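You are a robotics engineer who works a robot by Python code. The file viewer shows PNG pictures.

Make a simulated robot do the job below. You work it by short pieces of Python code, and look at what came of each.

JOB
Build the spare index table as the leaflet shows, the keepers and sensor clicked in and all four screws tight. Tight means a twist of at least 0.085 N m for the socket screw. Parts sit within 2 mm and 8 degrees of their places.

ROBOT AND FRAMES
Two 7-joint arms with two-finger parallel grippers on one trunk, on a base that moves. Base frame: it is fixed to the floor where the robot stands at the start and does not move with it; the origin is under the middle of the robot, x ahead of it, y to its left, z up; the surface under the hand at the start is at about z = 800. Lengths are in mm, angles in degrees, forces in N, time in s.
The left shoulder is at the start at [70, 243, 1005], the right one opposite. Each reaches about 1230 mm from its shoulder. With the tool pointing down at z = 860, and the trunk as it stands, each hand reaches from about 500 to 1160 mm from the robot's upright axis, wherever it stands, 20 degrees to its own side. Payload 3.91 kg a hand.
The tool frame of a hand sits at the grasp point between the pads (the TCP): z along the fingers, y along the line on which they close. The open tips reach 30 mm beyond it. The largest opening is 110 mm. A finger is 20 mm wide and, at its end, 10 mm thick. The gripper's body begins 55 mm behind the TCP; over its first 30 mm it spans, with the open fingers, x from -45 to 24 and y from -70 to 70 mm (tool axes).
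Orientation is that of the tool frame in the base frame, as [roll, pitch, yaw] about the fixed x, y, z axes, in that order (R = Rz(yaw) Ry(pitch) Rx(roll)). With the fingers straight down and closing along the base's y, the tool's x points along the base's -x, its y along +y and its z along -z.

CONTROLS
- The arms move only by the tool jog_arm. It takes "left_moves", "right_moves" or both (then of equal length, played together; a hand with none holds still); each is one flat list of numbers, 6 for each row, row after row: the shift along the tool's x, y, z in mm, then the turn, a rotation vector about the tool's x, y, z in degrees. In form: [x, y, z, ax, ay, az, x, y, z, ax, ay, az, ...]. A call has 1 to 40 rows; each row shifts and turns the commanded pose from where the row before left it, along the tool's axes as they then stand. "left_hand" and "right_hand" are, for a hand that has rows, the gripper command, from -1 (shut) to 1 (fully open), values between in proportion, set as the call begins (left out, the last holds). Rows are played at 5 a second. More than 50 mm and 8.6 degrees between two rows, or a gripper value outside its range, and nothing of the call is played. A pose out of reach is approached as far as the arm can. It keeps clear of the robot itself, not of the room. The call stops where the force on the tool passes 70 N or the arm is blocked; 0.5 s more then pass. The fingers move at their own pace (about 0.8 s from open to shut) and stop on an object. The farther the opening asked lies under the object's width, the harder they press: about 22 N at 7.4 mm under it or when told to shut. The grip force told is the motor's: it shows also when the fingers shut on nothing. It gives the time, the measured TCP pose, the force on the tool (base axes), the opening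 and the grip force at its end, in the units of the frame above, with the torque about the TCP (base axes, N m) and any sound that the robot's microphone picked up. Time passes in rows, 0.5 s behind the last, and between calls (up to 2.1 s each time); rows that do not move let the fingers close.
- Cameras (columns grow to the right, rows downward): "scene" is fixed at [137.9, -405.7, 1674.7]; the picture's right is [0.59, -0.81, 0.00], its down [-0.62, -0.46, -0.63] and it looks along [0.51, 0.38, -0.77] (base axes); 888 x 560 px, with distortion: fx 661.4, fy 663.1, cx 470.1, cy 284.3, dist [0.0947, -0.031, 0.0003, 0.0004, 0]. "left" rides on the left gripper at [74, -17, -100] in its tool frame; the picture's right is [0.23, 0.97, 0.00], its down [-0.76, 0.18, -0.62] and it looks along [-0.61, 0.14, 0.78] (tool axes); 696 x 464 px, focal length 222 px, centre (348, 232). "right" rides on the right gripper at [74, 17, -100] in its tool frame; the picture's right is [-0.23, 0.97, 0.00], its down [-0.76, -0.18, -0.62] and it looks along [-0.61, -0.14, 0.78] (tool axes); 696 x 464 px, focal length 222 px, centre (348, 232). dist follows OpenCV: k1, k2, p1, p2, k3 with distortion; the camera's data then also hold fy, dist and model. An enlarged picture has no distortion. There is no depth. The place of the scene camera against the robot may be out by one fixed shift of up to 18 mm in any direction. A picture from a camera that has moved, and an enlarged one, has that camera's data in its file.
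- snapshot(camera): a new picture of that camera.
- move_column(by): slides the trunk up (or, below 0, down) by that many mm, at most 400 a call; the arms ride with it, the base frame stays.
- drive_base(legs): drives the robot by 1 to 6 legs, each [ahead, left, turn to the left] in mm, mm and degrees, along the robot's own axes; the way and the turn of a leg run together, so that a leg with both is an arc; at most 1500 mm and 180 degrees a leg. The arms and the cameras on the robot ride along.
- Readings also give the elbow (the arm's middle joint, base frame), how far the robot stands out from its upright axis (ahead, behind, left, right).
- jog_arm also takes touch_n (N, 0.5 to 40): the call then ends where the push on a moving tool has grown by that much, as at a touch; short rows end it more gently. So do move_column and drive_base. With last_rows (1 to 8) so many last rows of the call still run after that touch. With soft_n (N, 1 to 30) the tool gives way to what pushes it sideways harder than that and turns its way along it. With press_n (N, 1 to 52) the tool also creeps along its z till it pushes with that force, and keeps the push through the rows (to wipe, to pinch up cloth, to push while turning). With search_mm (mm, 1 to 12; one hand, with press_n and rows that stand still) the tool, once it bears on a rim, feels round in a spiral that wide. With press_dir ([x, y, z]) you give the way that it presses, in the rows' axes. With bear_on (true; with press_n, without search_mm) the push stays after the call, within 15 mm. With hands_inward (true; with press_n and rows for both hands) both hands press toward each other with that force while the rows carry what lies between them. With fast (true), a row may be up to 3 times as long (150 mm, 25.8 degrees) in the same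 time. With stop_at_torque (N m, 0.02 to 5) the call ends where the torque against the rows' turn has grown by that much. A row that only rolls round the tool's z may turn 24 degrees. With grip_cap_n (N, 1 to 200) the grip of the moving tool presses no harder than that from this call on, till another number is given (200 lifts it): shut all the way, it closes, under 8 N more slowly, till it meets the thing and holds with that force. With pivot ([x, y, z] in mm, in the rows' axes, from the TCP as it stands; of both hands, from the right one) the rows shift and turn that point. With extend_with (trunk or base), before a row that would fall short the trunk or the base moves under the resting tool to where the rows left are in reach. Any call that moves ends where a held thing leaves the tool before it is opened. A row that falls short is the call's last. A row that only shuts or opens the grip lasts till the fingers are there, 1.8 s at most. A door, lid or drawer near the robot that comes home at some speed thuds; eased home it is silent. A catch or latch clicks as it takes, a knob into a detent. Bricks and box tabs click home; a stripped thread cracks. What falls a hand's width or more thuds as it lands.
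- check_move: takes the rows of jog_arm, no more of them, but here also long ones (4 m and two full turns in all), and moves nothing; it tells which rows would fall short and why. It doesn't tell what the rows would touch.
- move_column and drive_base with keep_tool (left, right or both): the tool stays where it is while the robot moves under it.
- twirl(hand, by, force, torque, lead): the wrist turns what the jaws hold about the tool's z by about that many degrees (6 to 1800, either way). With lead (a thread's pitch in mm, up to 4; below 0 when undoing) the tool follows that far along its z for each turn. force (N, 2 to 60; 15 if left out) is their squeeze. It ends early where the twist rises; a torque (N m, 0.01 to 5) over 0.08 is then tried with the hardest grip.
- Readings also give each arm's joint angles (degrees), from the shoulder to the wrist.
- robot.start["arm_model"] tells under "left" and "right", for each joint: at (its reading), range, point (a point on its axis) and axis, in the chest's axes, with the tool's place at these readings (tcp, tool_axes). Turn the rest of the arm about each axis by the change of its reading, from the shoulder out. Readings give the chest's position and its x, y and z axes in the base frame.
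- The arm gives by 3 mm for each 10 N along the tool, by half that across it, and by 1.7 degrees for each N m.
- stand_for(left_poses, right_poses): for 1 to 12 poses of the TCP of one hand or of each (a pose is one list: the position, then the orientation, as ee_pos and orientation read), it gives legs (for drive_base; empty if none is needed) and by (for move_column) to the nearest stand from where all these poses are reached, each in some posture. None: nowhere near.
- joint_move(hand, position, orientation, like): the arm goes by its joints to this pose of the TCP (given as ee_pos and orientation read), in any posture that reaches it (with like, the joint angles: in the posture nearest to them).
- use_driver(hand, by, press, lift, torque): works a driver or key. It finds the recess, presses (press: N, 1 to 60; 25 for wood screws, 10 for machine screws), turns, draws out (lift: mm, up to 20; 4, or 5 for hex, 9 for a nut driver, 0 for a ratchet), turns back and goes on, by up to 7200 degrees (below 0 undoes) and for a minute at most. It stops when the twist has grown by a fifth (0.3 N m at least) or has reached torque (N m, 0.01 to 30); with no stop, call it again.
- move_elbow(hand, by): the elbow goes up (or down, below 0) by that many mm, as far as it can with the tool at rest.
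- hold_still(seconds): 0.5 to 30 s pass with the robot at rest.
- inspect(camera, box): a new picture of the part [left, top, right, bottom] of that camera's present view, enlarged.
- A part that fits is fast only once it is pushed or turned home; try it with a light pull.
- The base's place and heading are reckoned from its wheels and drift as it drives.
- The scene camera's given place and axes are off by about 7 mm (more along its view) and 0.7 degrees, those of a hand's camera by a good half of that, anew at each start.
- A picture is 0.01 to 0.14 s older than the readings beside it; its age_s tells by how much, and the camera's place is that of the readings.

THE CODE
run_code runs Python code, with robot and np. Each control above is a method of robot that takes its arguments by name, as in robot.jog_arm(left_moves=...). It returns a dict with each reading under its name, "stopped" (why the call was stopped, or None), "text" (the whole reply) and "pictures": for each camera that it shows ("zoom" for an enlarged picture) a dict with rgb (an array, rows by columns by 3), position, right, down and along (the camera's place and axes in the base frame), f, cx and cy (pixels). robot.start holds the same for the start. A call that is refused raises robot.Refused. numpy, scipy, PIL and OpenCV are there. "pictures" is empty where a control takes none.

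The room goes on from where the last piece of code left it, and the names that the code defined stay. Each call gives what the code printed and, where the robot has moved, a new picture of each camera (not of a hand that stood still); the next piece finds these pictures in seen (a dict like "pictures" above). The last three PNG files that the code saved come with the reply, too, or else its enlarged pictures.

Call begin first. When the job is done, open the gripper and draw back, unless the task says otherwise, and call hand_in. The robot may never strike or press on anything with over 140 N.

Request:
begin()

```text
The code runs in /workdir/runs/start0.
time_s: 0.0
left_ee_pos: [545.9, 338.0, 1023.7]
left_orientation: [-179.9, -0.1, -180.0]
left_contact_force: [0.6, -0.2, -0.6]
left_ft_torque: [0.04, -0.02, -0.02]
left_finger_gap: 110.0
left_grasp_force: 0.1
left_joint angles: [82.7, 66.4, -52.9, 128.4, 107.2, -115.1, 64.8]
left_elbow: [313.2, 730.0, 994.7]
right_ee_pos: [754.0, -255.3, 1098.5]
right_orientation: [-179.8, 0.0, -179.9]
right_contact_force: [-0.1, 0.0, 1.1]
right_ft_torque: [-0.01, -0.01, 0.01]
right_finger_gap: 110.0
right_grasp_force: 0.1
right_joint angles: [97.9, 46.1, -68.7, 99.0, -79.9, 115.3, -123.9]
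right_elbow: [464.0, -610.5, 1073.9]
trunk travel left (down, up): [-450.0, 490.0]
robot x, y, heading: [-0.6, -1.0, -0.2]
stands out: [819.0, 270.0, 820.0, 702.0]
chest position: [8.5, 2.0, 1004.2]
chest axes: [[1.0, 0.0, -0.0086], [0.0, 1.0, -0.0009], [0.0086, 0.0009, 1.0]]
at 0 s; pictures: scene, right, left
```

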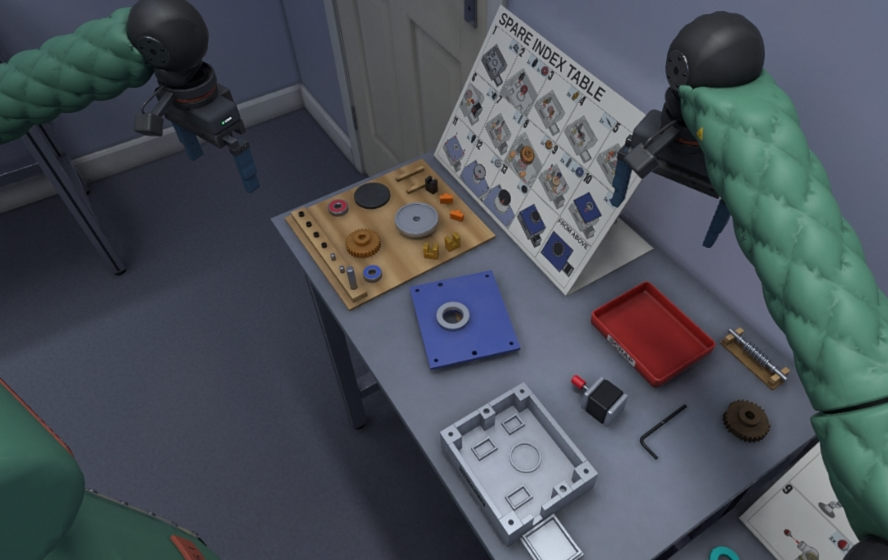

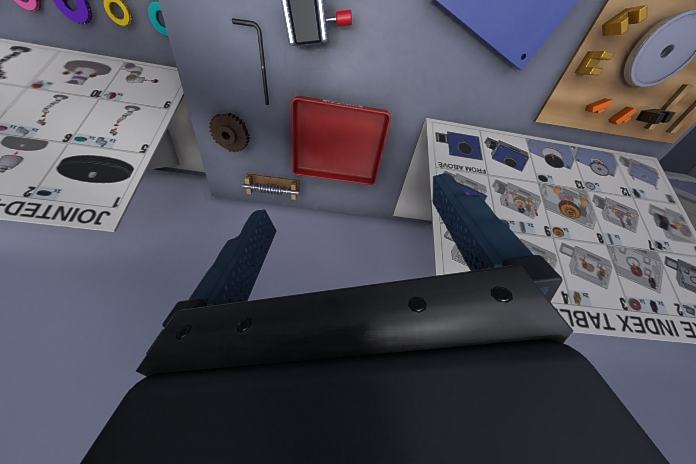

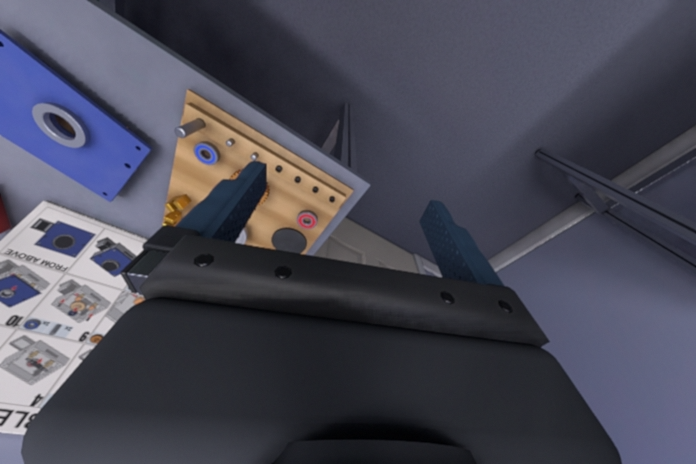

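```python
from PIL import Image
import cv2
def save(p,name):
    Image.fromarray(p['rgb']).save(name)
r=robot.inspect(camera='scene',box=[425,0,665,300])
print(r['text'])
print(r['pictures']['zoom']['rgb'].shape)
print(robot.start.keys())
print(robot.start['arm_model'])
```

```text
1.91 times; it has an f, cx and cy of its own
(562, 888, 3)
dict_keys(['stopped', 'text', 'time_s', 'left_ee_pos', 'left_orientation', 'left_contact_force', 'left_ft_torque', 'left_finger_gap', 'left_grasp_force', 'left_joint angles', 'left_elbow', 'right_ee_pos', 'right_orientation', 'right_contact_force', 'right_ft_torque', 'right_finger_gap', 'right_grasp_force', 'right_joint angles', 'right_elbow', 'trunk travel left (down, up)', 'robot x, y, heading', 'stands out', 'chest position', 'chest axes', 'pictures', 'arm_model'])
{'left': {'at': [82.69, 66.45, -52.91, 128.38, 107.19, -115.15, 64.78], 'range': [[-66.0, 170.0], [-23.0, 147.0], [-147.0, 147.0], [2.0, 144.0], [-164.0, 164.0], [-115.0, 115.0], [-172.0, 172.0]], 'point': [[61.4, 155.0, 1.4], [61.4, 241.6, 1.5], [125.7, 390.4, -6.1], [305.5, 725.6, -4.8], [396.0, 614.0, 74.4], [524.6, 335.8, 220.3], [525.5, 335.9, 165.4]], 'axis': [[0.0, -1.0, -0.0009], [0.1188, -0.0009, 0.9929], [-0.3967, -0.9167, 0.0467], [0.4542, -0.2402, -0.8579], [-0.379, 0.8194, -0.43], [-0.9045, -0.4262, -0.0149], [-0.0159, -0.0012, 0.9999]], 'slides': [False, False, False, False, False, False, False], 'tcp': [527.7, 336.1, 30.4], 'tool_axes': [[-0.9999, -0.0001, -0.0159], [-0.0001, 1.0, 0.0012], [0.0159, 0.0012, -0.9999]]}, 'right': {'at': [97.92, 46.14, -68.74, 99.03, -79.87, 115.31, -123.85], 'range': [[-66.0, 170.0], [-23.0, 147.0], [-147.0, 147.0], [2.0, 144.0], [-164.0, 164.0], [-115.0, 115.0], [-172.0, 172.0]], 'point': [[61.4, -156.7, 1.1], [61.4, -243.4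, 1.1], [172.6, -360.4, 17.4], [454.8, -609.4, 72.5], [562.8, -512.1, 148.5], [731.3, -257.3, 296.5], [732.2, -257.3, 241.5]], 'axis': [[0.0, -1.0, -0.0009], [0.1462, 0.0009, -0.9893], [0.6855, -0.7211, 0.1007], [-0.3949, -0.252, 0.8835], [0.4964, 0.7506, 0.436], [-0.8304, 0.557, -0.0133], [0.0163, 0.0005, -0.9999]], 'slides': [False, False, False, False, False, False, False], 'tcp': [734.4, -257.2, 106.6], 'tool_axes': [[-0.9999, -0.0001, -0.0163], [-0.0001, 1.0, 0.0005], [0.0163, 0.0005, -0.9999]]}}
at 0 s; pictures: 002_zoom.png
```

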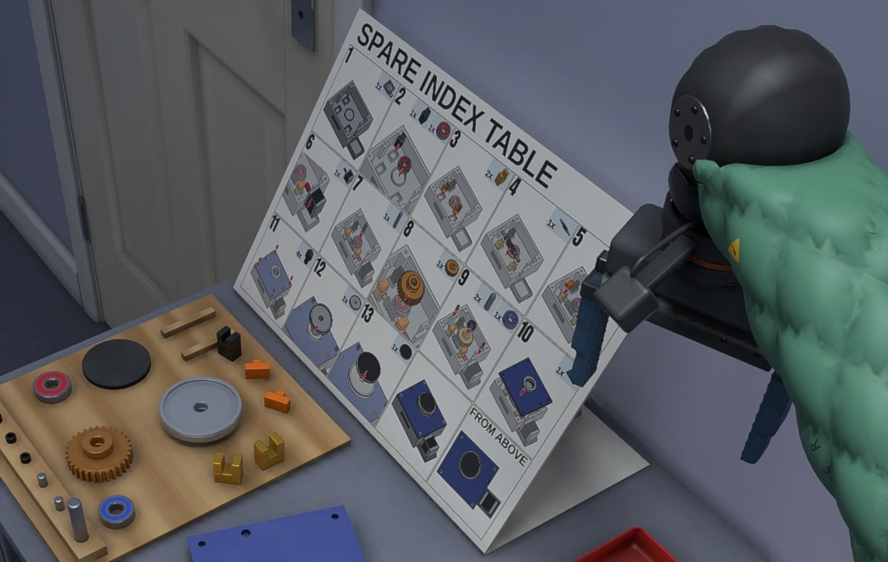

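```python
def insp(cam,box,name=None):
    r=robot.inspect(camera=cam,box=[int(b) for b in box])
    p=r['pictures']['zoom']
    if name: save(p,name)
    return p
p=insp('scene',[450,30,600,125])
p=insp('scene',[500,70,650,165])
p=insp('scene',[430,100,580,195])
print({k:v for k,v in p.items() if k!='rgb'})
```

```text
{'position': array([ 137.9, -405.7, 1674.7]), 'right': array([ 0.5916, -0.8062,  0.    ]), 'down': array([-0.6236, -0.4576, -0.6339]), 'along': array([ 0.5111,  0.375 , -0.7734]), 'f': 3929.4, 'cx': 237.9, 'cy': 1086.6, 'age_s': 0.036}
at 0 s; pictures: 003_zoom.png, 004_zoom.png, 005_zoom.png
```

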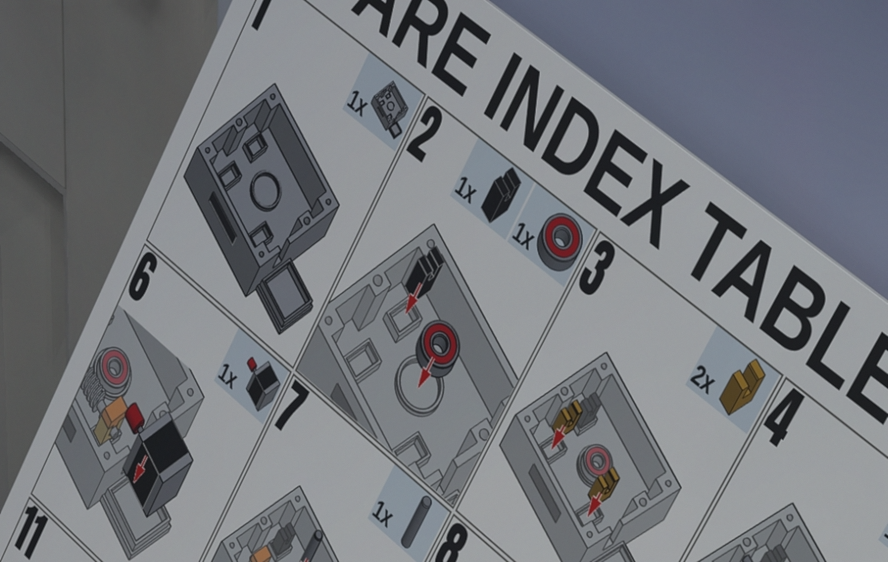

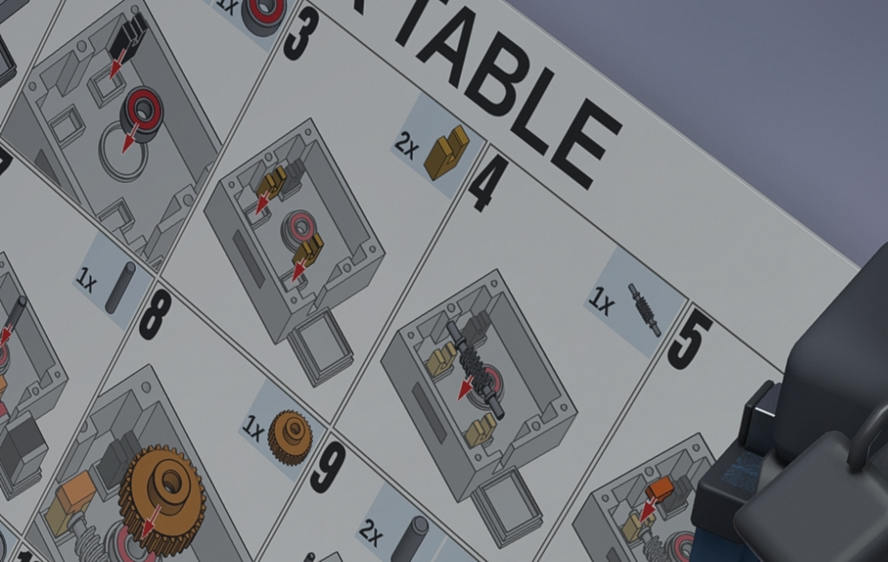

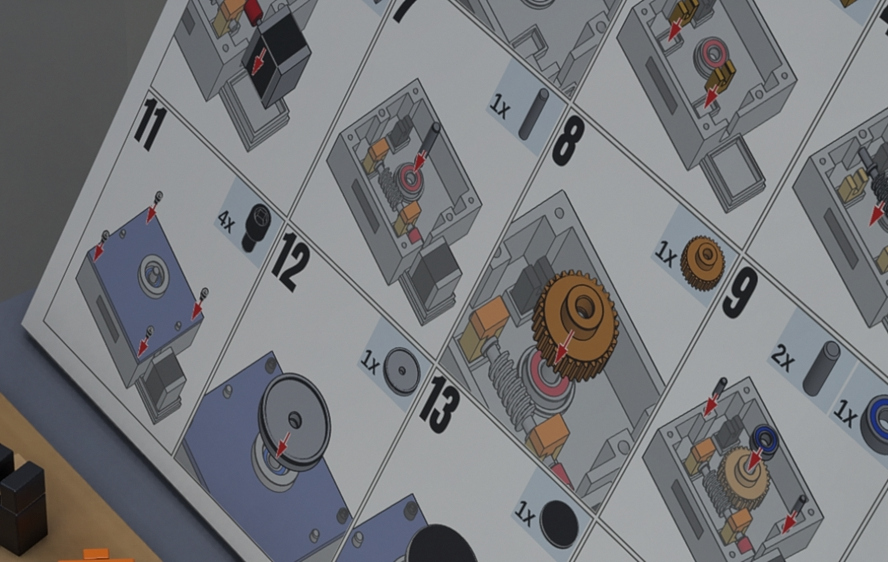

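```python
from scipy.spatial.transform import Rotation as Rot
np.set_printoptions(precision=2,suppress=True,linewidth=150)
S={'last':robot.start}
def Rof(o): return Rot.from_euler('xyz',o,degrees=True).as_matrix()
def eul(R): return Rot.from_matrix(R).as_euler('xyz',degrees=True)
def upd(r):
    if 'left_ee_pos' in r or 'right_ee_pos' in r:
        d=dict(S['last']); d.update(r); S['last']=d
    return r
def pose(h):
    r=S['last']; return np.array(r[h+'_ee_pos'],float),Rof(r[h+'_orientation'])
def Rz(a): return Rot.from_euler('z',a,degrees=True).as_matrix()
def Rx(a): return Rot.from_euler('x',a,degrees=True).as_matrix()
def Ry(a): return Rot.from_euler('y',a,degrees=True).as_matrix()
R0=np.diag([-1.,1,-1])
def down(yaw=0): return Rz(yaw)@R0
def rows_to(p0,Ra,p1,Rb,step=40,astep=7.5,nmin=1):
    d=np.asarray(p1,float)-p0
    rv=Rot.from_matrix(Ra.T@Rb).as_rotvec()
    n=max(nmin,int(np.ceil(np.linalg.norm(d)/step)),int(np.ceil(np.degrees(np.linalg.norm(rv))/astep)))
    rows=[];Rc=Ra.copy()
    for i in range(n):
        rows.append(list(Rc.T@(d/n))+list(np.degrees(rv/n)))
        Rc=Rc@Rot.from_rotvec(rv/n).as_matrix()
    return rows
def flat(rows): return [float(round(x,4)) for r in rows for x in r]
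def brief(r,h=None):
    for k in ([h] if h else ['left','right']):
        if k+'_ee_pos' in r:
            print(k,'pos',r[k+'_ee_pos'],'ori',r[k+'_orientation'],'F',r[k+'_contact_force'],'T',r[k+'_ft_torque'],'gap',r[k+'_finger_gap'],'gf',r[k+'_grasp_force'])
    print(' t',r.get('time_s'),'stopped:',r.get('stopped'))
def jog(h,rows,grip=None,quiet=False,**kw):
    a={h+'_moves':flat(rows)}
    if grip is not None: a[h+'_hand']=float(grip)
    r=upd(robot.jog_arm(**a,**kw))
    if not quiet: brief(r,h)
    return r
def goto(h,p,R=None,step=40,astep=7.5,**kw):
    p0,Ra=pose(h)
    if R is None: R=Ra
    return jog(h,rows_to(p0,Ra,p,R,step,astep),**kw)
r=goto('right',[650,-480,1150],down(0))
print(r['text'])
```

```text
right pos [647.1, -479.9, 1148.8] ori [179.9, 0.0, 180.0] F [0.0, 0.5, -1.4] T [0.01, 0.0, -0.01] gap 110.0 gf 0.0
 t 2.7 stopped: None
time_s: 2.7
left_ee_pos: [545.7, 336.6, 1024.7]
left_orientation: [-179.9, -0.1, -180.0]
left_contact_force: [-0.2, 0.7, 0.1]
left_ft_torque: [0.0, 0.0, 0.02]
left_finger_gap: 110.0
left_grasp_force: 0.0
left_joint angles: [82.7, 66.3, -52.9, 128.1, 107.2, -115.2, 64.7]
left_elbow: [312.5, 724.9, 995.9]
right_ee_pos: [647.1, -479.9, 1148.8]
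right_orientation: [179.9, 0.0, 180.0]
right_contact_force: [0.0, 0.5, -1.4]
right_ft_torque: [0.01, 0.0, -0.01]
right_finger_gap: 110.0
right_grasp_force: 0.0
right_joint angles: [121.5, 68.8, -90.6, 103.4, -71.2, 114.5, -141.3]
right_elbow: [266.3, -734.2, 1123.5]
right joints allow a turn about the tool's z of: [320.0, -30.0]
trunk travel left (down, up): [-450.0, 490.0]
robot x, y, heading: [-0.6, -1.0, -0.2]
stands out: [714.0, 270.0, 818.0, 817.0]
chest position: [7.2, -0.6, 1003.2]
chest axes: [[1.0, -0.0001, -0.0072], [0.0001, 1.0, 0.0005], [0.0072, -0.0005, 1.0]]
at 3 s; pictures: scene, right
```

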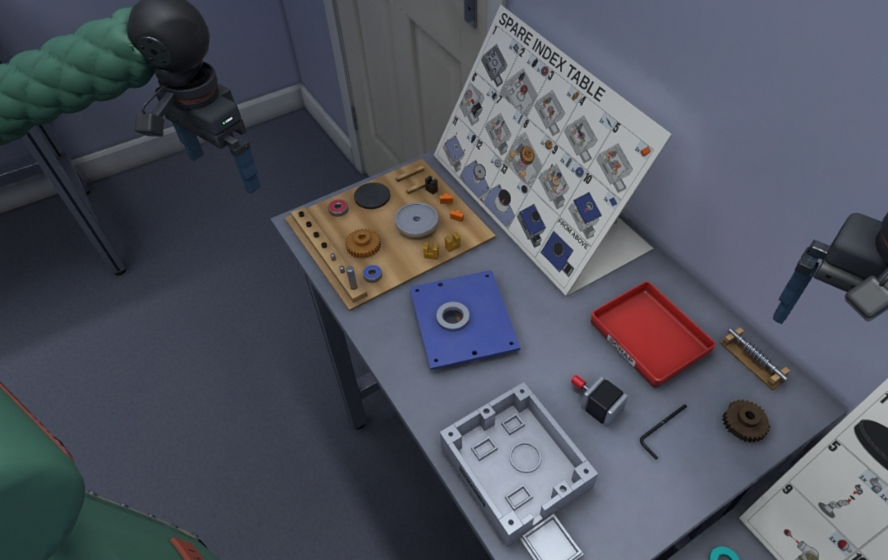

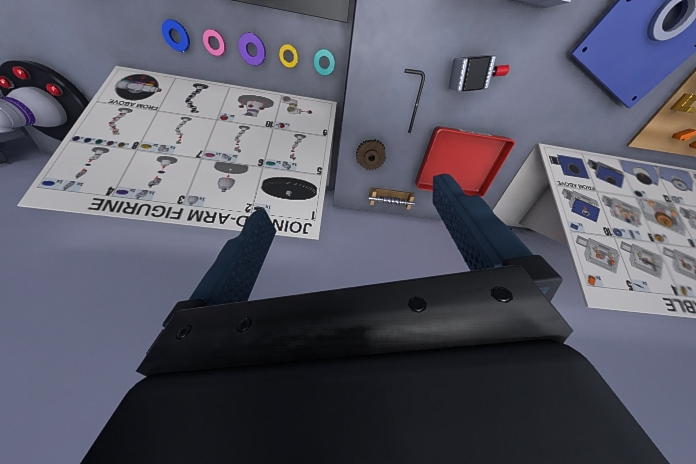

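```python
def ray(p,u,v):
    if 'dist' in p and p.get('dist') is not None and np.any(np.array(p['dist'])!=0):
        K=np.array([[p['f'],0,p['cx']],[0,p.get('fy',p['f']),p['cy']],[0,0,1.]])
        x,y=cv2.undistortPoints(np.array([[[u,v]]],float),K,np.array(p['dist'],float))[0,0]
    else:
        x=(u-p['cx'])/p['f'];y=(v-p['cy'])/p.get('fy',p['f'])
    d=x*np.array(p['right'])+y*np.array(p['down'])+np.array(p['along'])
    return np.array(p['position'],float),d/np.linalg.norm(d)
def hit(p,u,v,z):
    o,d=ray(p,u,v); return o+d*(z-o[2])/d[2]
def proj(p,X):
    X=np.asarray(X,float)-np.array(p['position'])
    M=np.linalg.inv(np.array([p['right'],p['down'],p['along']]).T)
    c=X@M.T
    x=c[...,0]/c[...,2];y=c[...,1]/c[...,2]
    if 'dist' in p and p.get('dist') is not None:
        k1,k2,p1,p2,k3=p['dist'];r2=x*x+y*y;s=1+k1*r2+k2*r2**2+k3*r2**3
        x,y=x*s+2*p1*x*y+p2*(r2+2*x*x),y*s+p1*(r2+2*y*y)+2*p2*x*y
    return np.stack([x*p['f']+p['cx'],y*p.get('fy',p['f'])+p['cy']],-1)
sc=seen['scene']
print({k:v for k,v in sc.items() if k!='rgb'})
BL=hit(sc,434,154,800);BR=hit(sc,566,294,800)
print(BL,BR)
ex=(BR-BL)/np.linalg.norm(BR-BL)
from scipy.optimize import least_squares
def f(q):
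    return np.r_[proj(sc,BL+q)-[501,4],proj(sc,BR+q)-[671,133]]
q=least_squares(f,[50,0,200]).x;print(q,f(q))
zs=[]
for bx in [(430,0),(520,40),(560,100),(430,90),(490,130),(520,200),(430,170),(560,170),(480,60)]:
    zs.append(insp('scene',[bx[0],bx[1],bx[0]+150,bx[1]+95]))
W=np.linalg.norm(BR-BL);H=np.linalg.norm(q);s=7
uu,vv=np.meshgrid(np.arange(int(W*s))/s/W,np.arange(int(H*s))/s/H)
P=BL+q+uu[...,None]*(BR-BL)-vv[...,None]*q
out=np.zeros(P.shape,np.uint8)
for z in [sc]+zs:
    m=proj(z,P).astype(np.float32)
    im=cv2.remap(z['rgb'],m[...,0],m[...,1],cv2.INTER_CUBIC)
    ok=(m[...,0]>2)&(m[...,0]<z['rgb'].shape[1]-3)&(m[...,1]>2)&(m[...,1]<z['rgb'].shape[0]-3)
    out[ok]=im[ok]
out=np.clip(out*1.5,0,255).astype(np.uint8)
leaf=out;print(out.shape)
Image.fromarray(out).save('leaf.png')
```

```text
{'position': array([ 137.9, -405.7, 1674.7]), 'right': array([ 0.59, -0.81,  0.  ]), 'down': array([-0.62, -0.46, -0.63]), 'along': array([ 0.51,  0.38, -0.77]), 'f': 661.4, 'cx': 470.1, 'cy': 284.3, 'fy': 663.1, 'dist': array([ 0.09, -0.03,  0.  ,  0.  ,  0.  ]), 'model': 'radial', 'age_s': 0.045}
[947.57 279.26 800.  ] [ 794.6  -124.42  800.  ]
[144.65 -52.82 265.24] [-0.03  0.04  0.03 -0.04]
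(2146, 3021, 3)
at 3 s; pictures: 014_zoom.png, 015_zoom.png, 016_zoom.png
```

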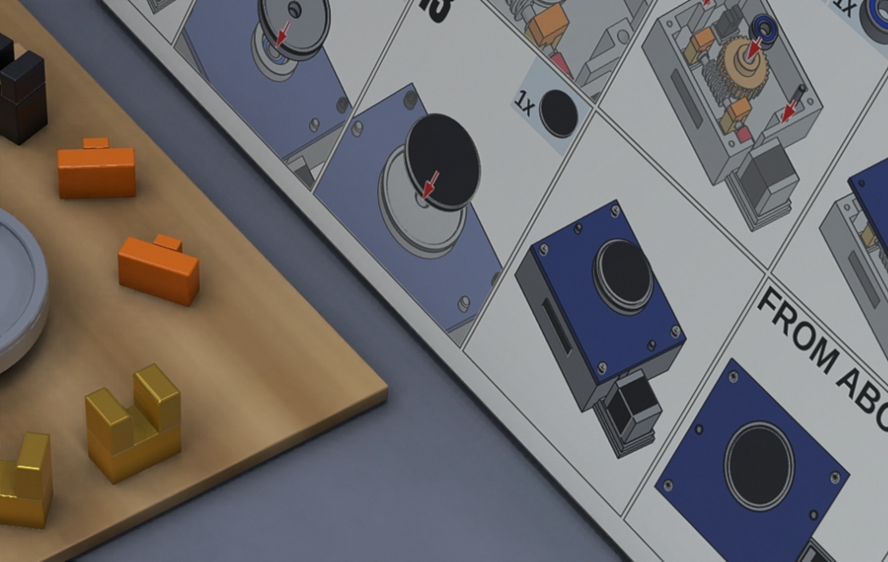

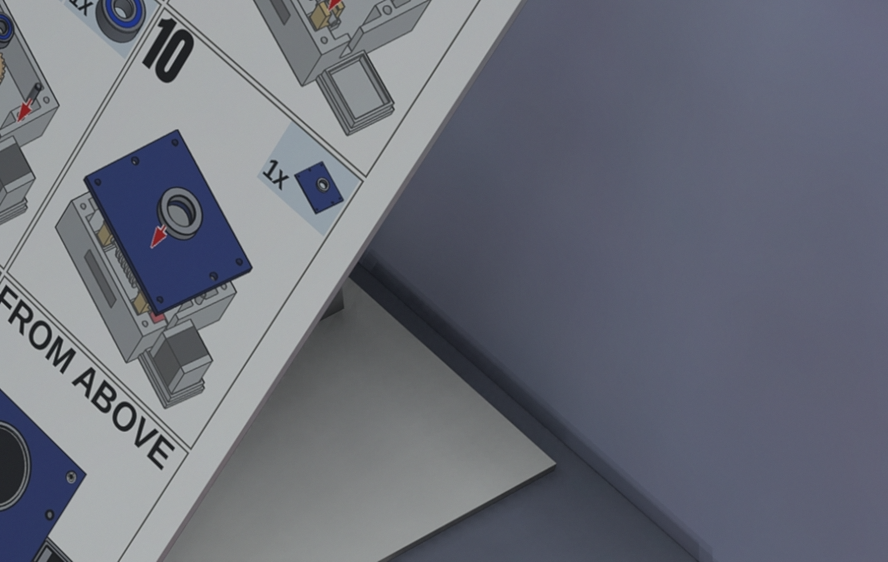

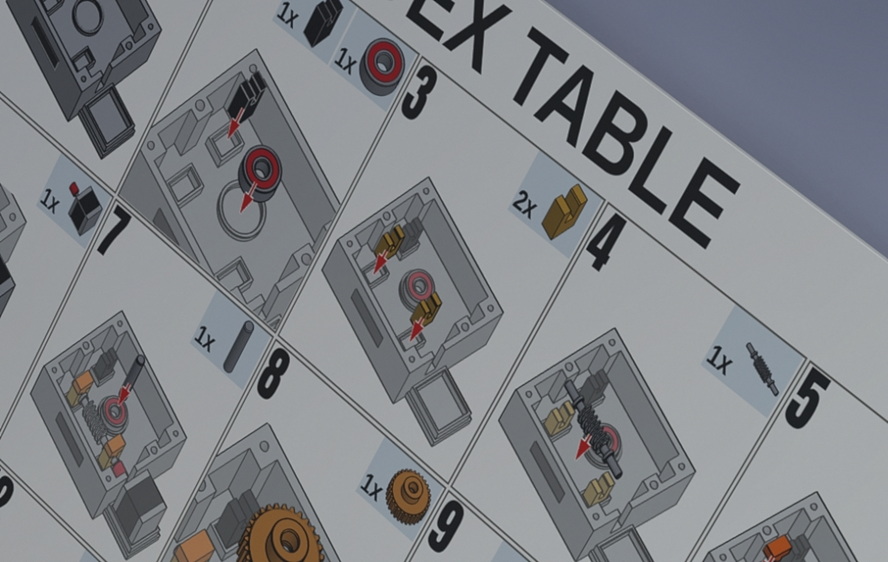

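```python
h,w=leaf.shape[:2]
Image.fromarray(leaf[200:900,:1850]).save('a.png')
Image.fromarray(leaf[200:1550,1780:]).save('b.png')
Image.fromarray(leaf[840:1550,:1850]).save('c.png')
```

```text
at 3 s; pictures: a.png, b.png, c.png
```

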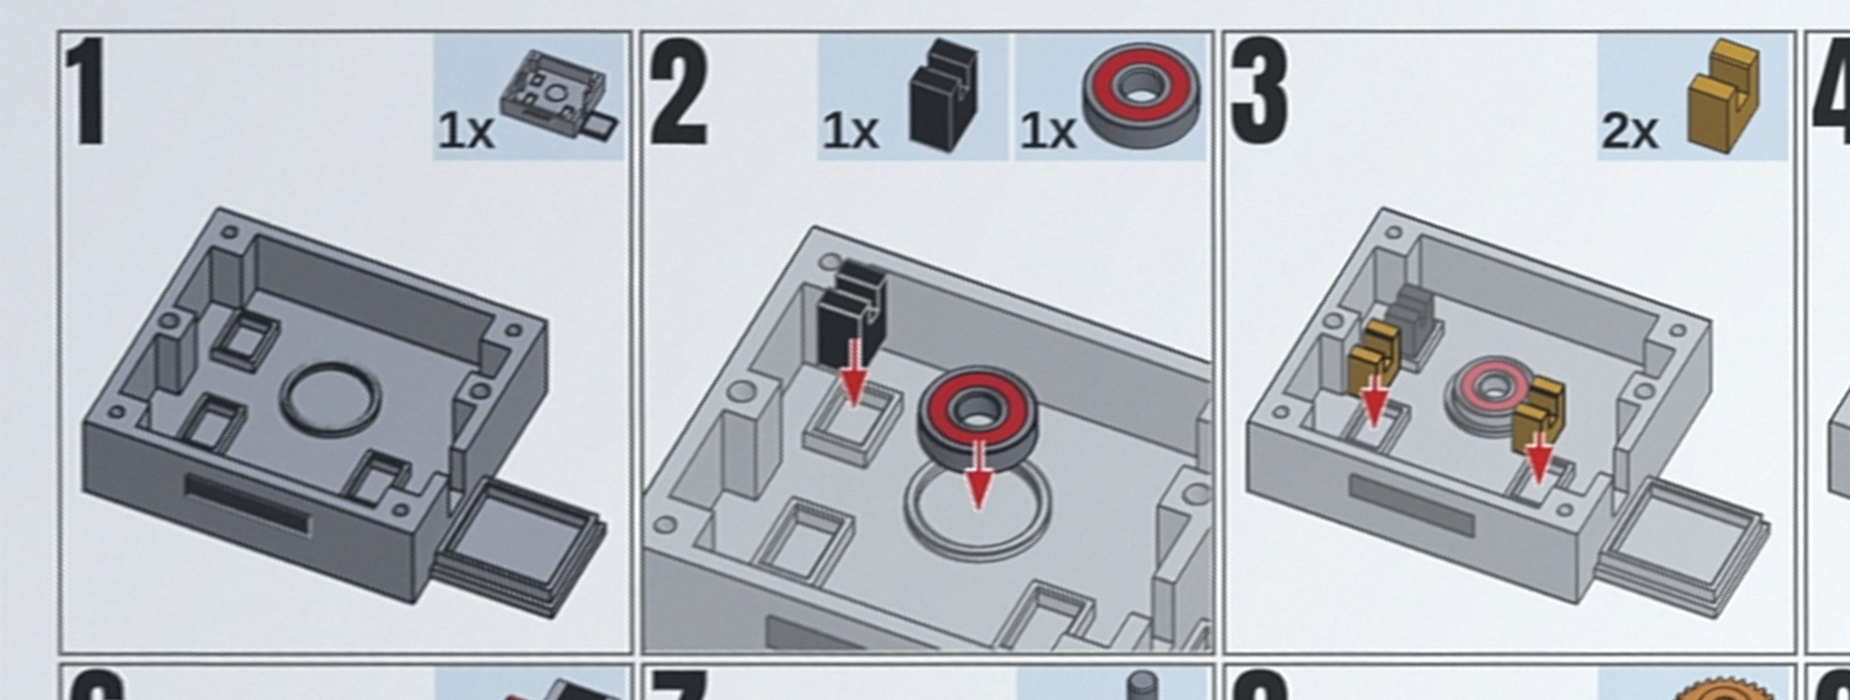

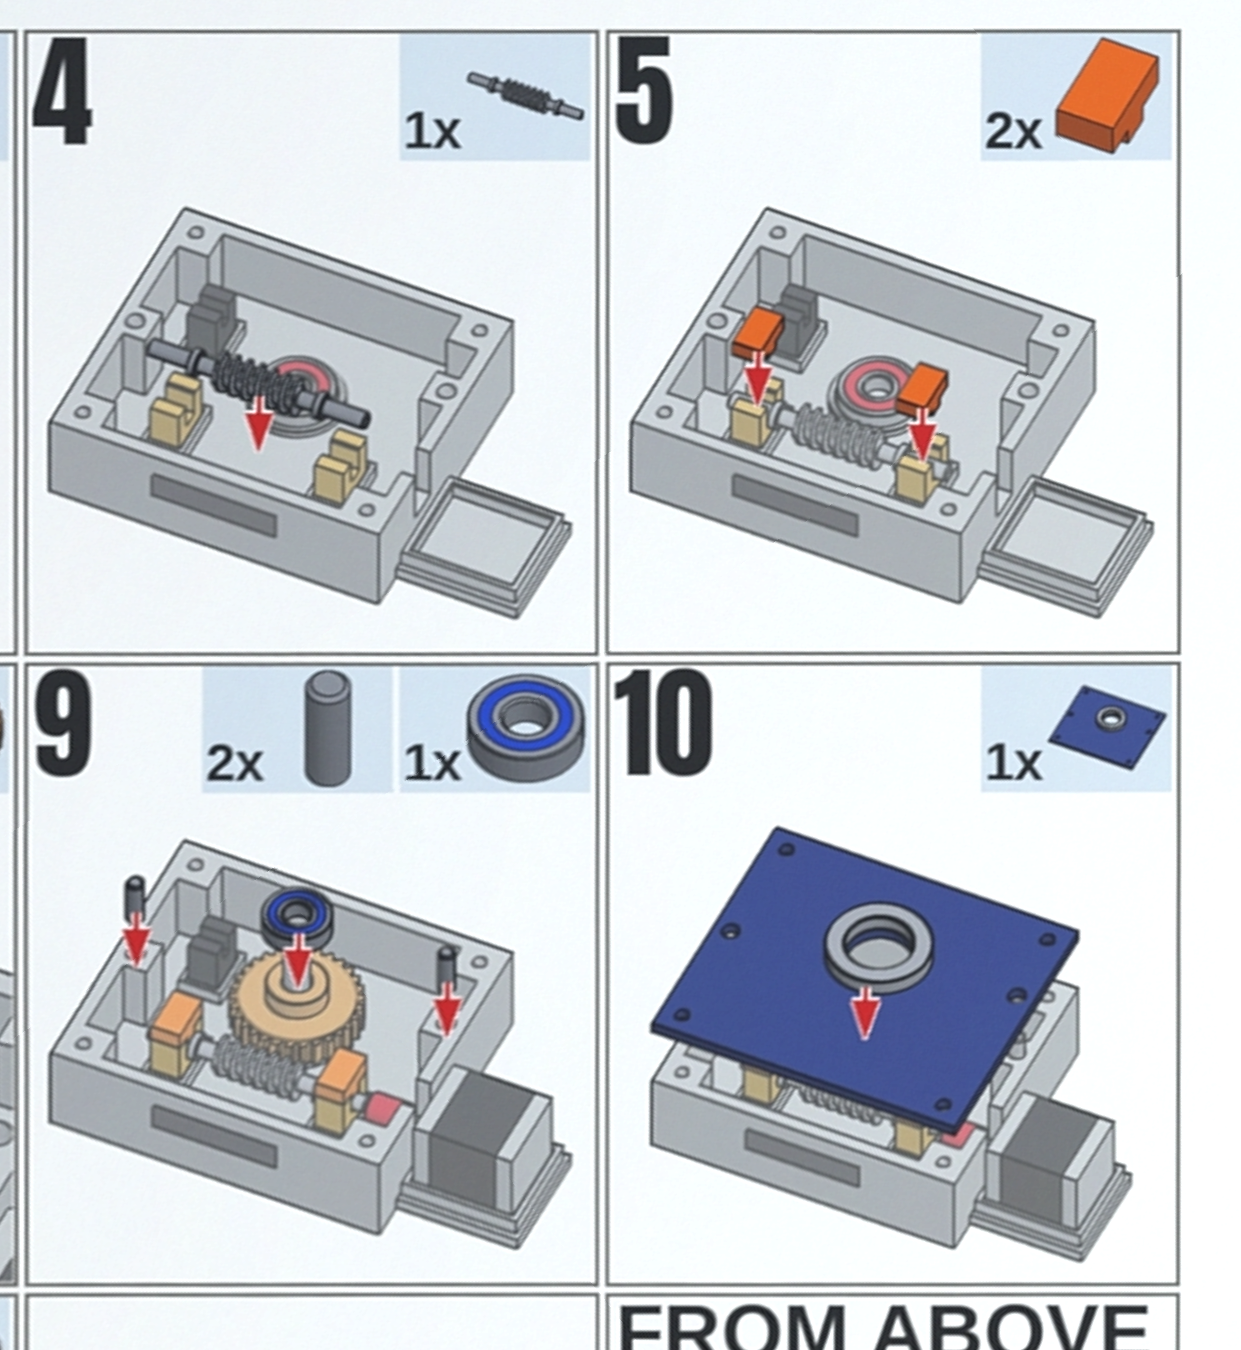

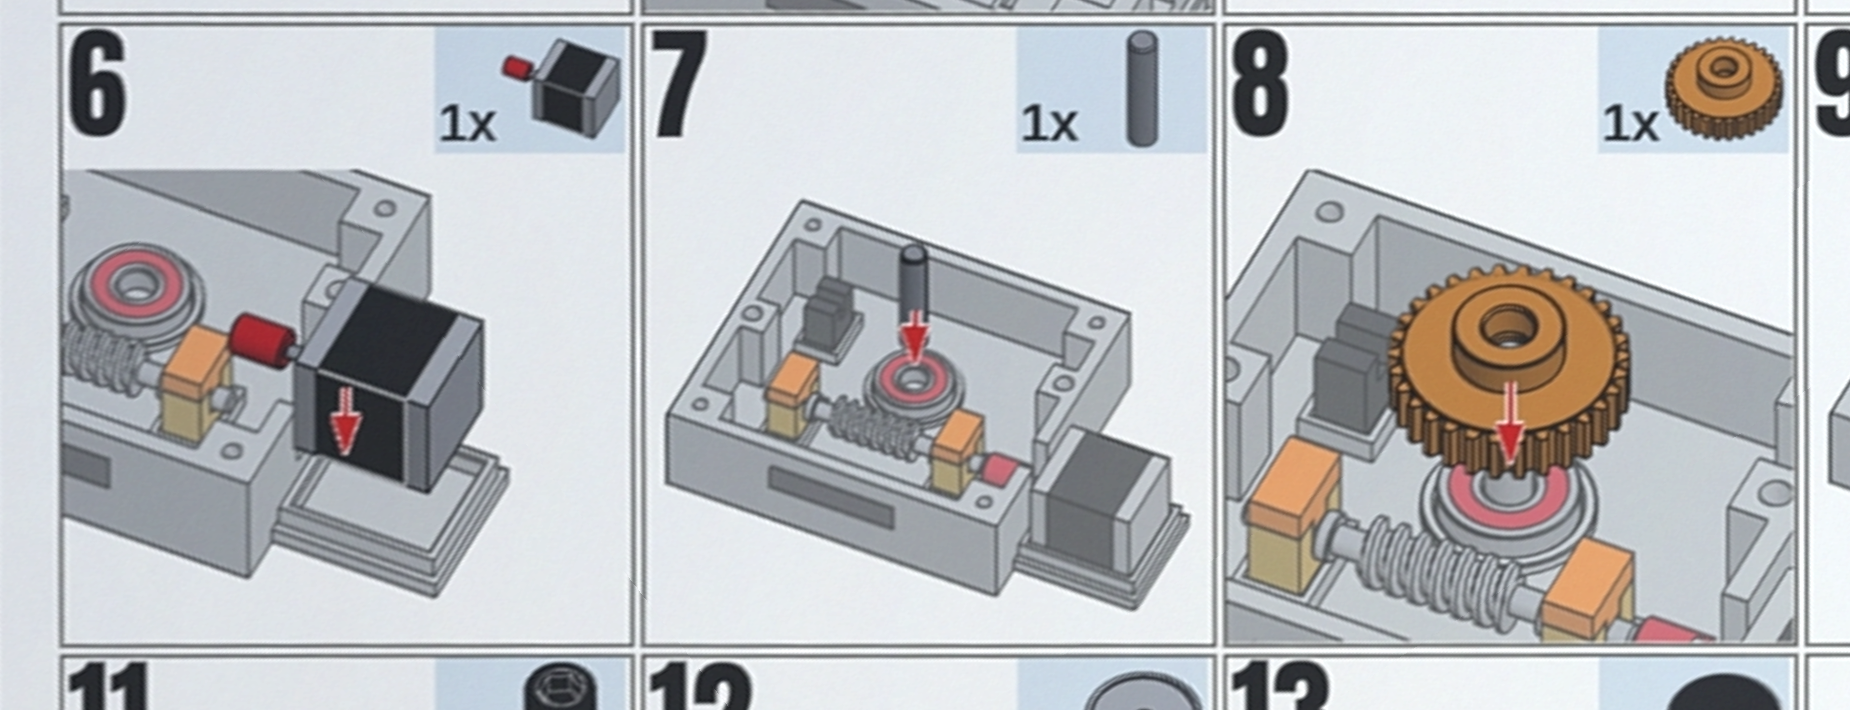

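View /workdir/runs/start0/leaf.png

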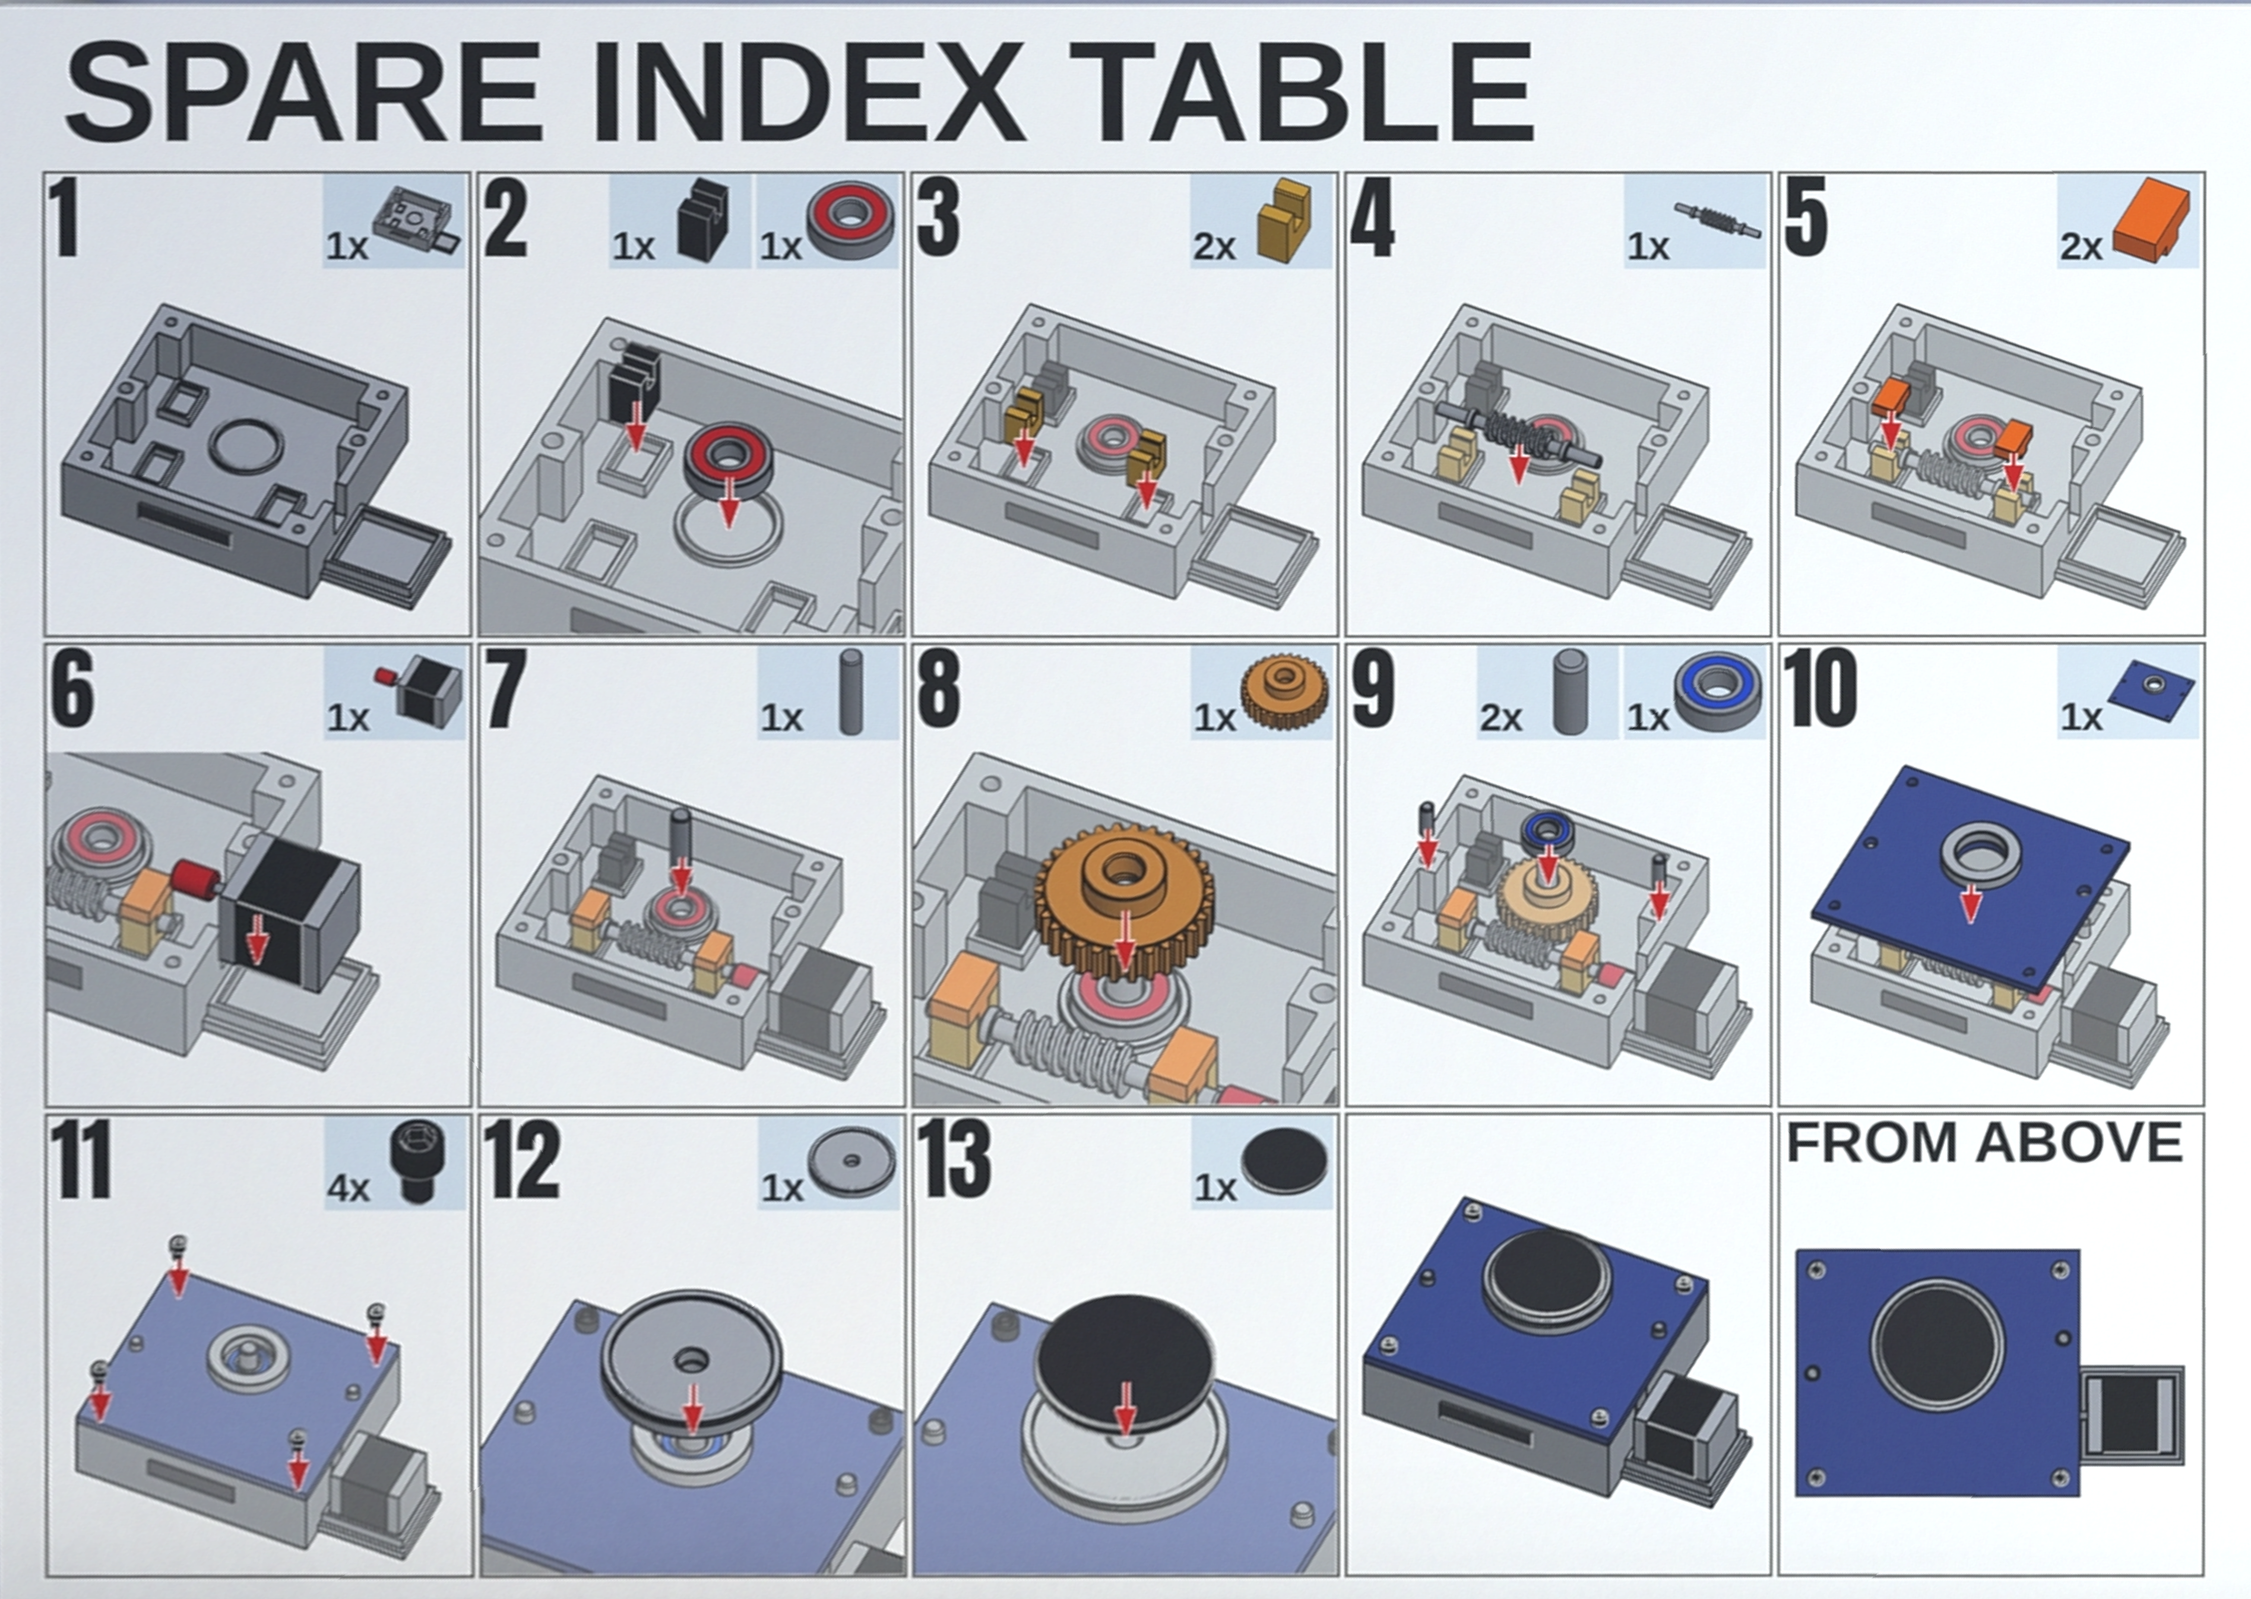

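```python
Z={}
Z['b1']=insp('scene',[275,180,425,275])
Z['b2']=insp('scene',[360,160,510,265])
Z['b3']=insp('scene',[290,220,440,315])
```

```text
at 3 s; pictures: 017_zoom.png, 018_zoom.png, 019_zoom.png
```

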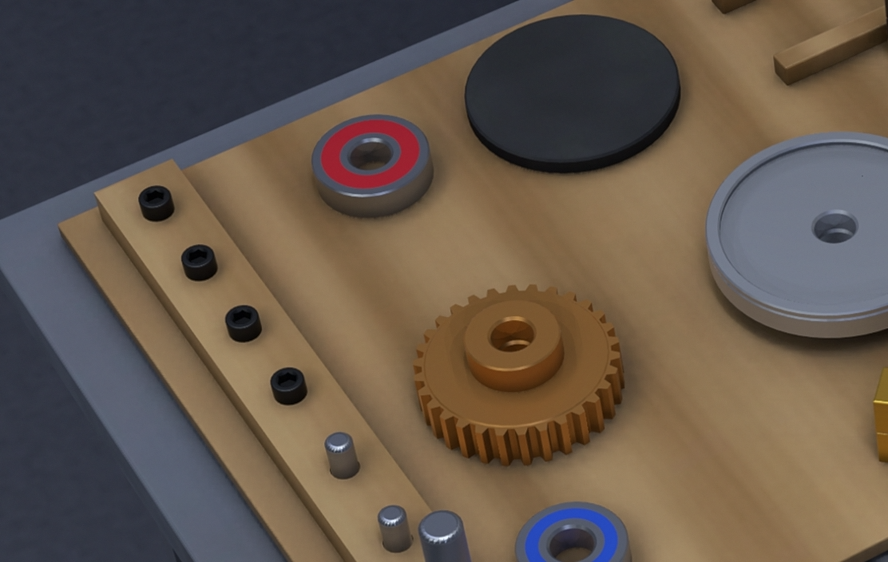

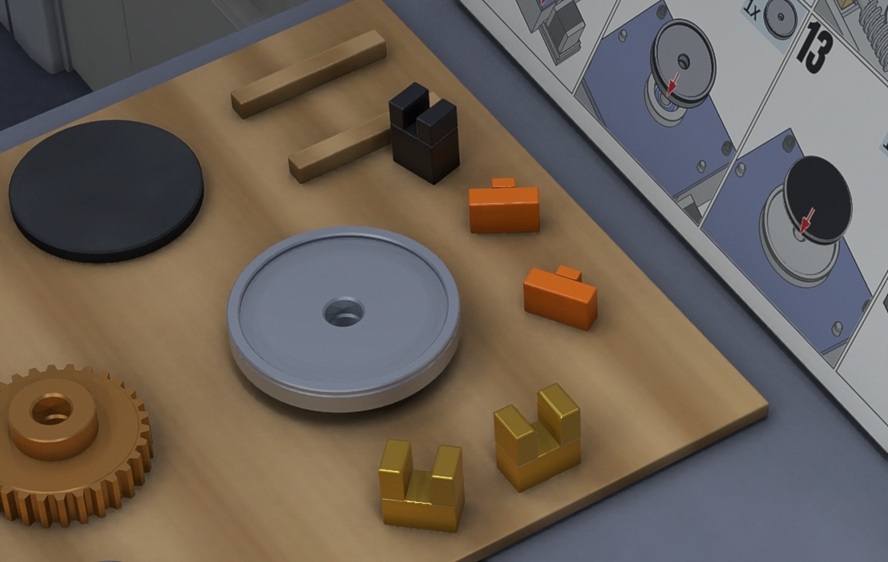

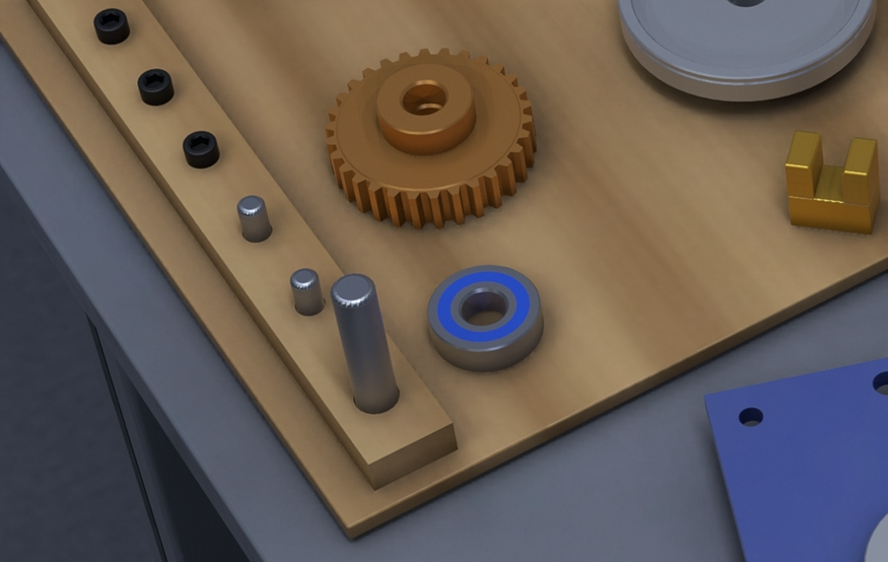

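```python
Z['h']=insp('scene',[420,378,620,560])
Z['lid']=insp('scene',[390,265,550,372])
Z['m']=insp('scene',[560,310,810,470])
```

```text
at 3 s; pictures: 020_zoom.png, 021_zoom.png, 022_zoom.png
```

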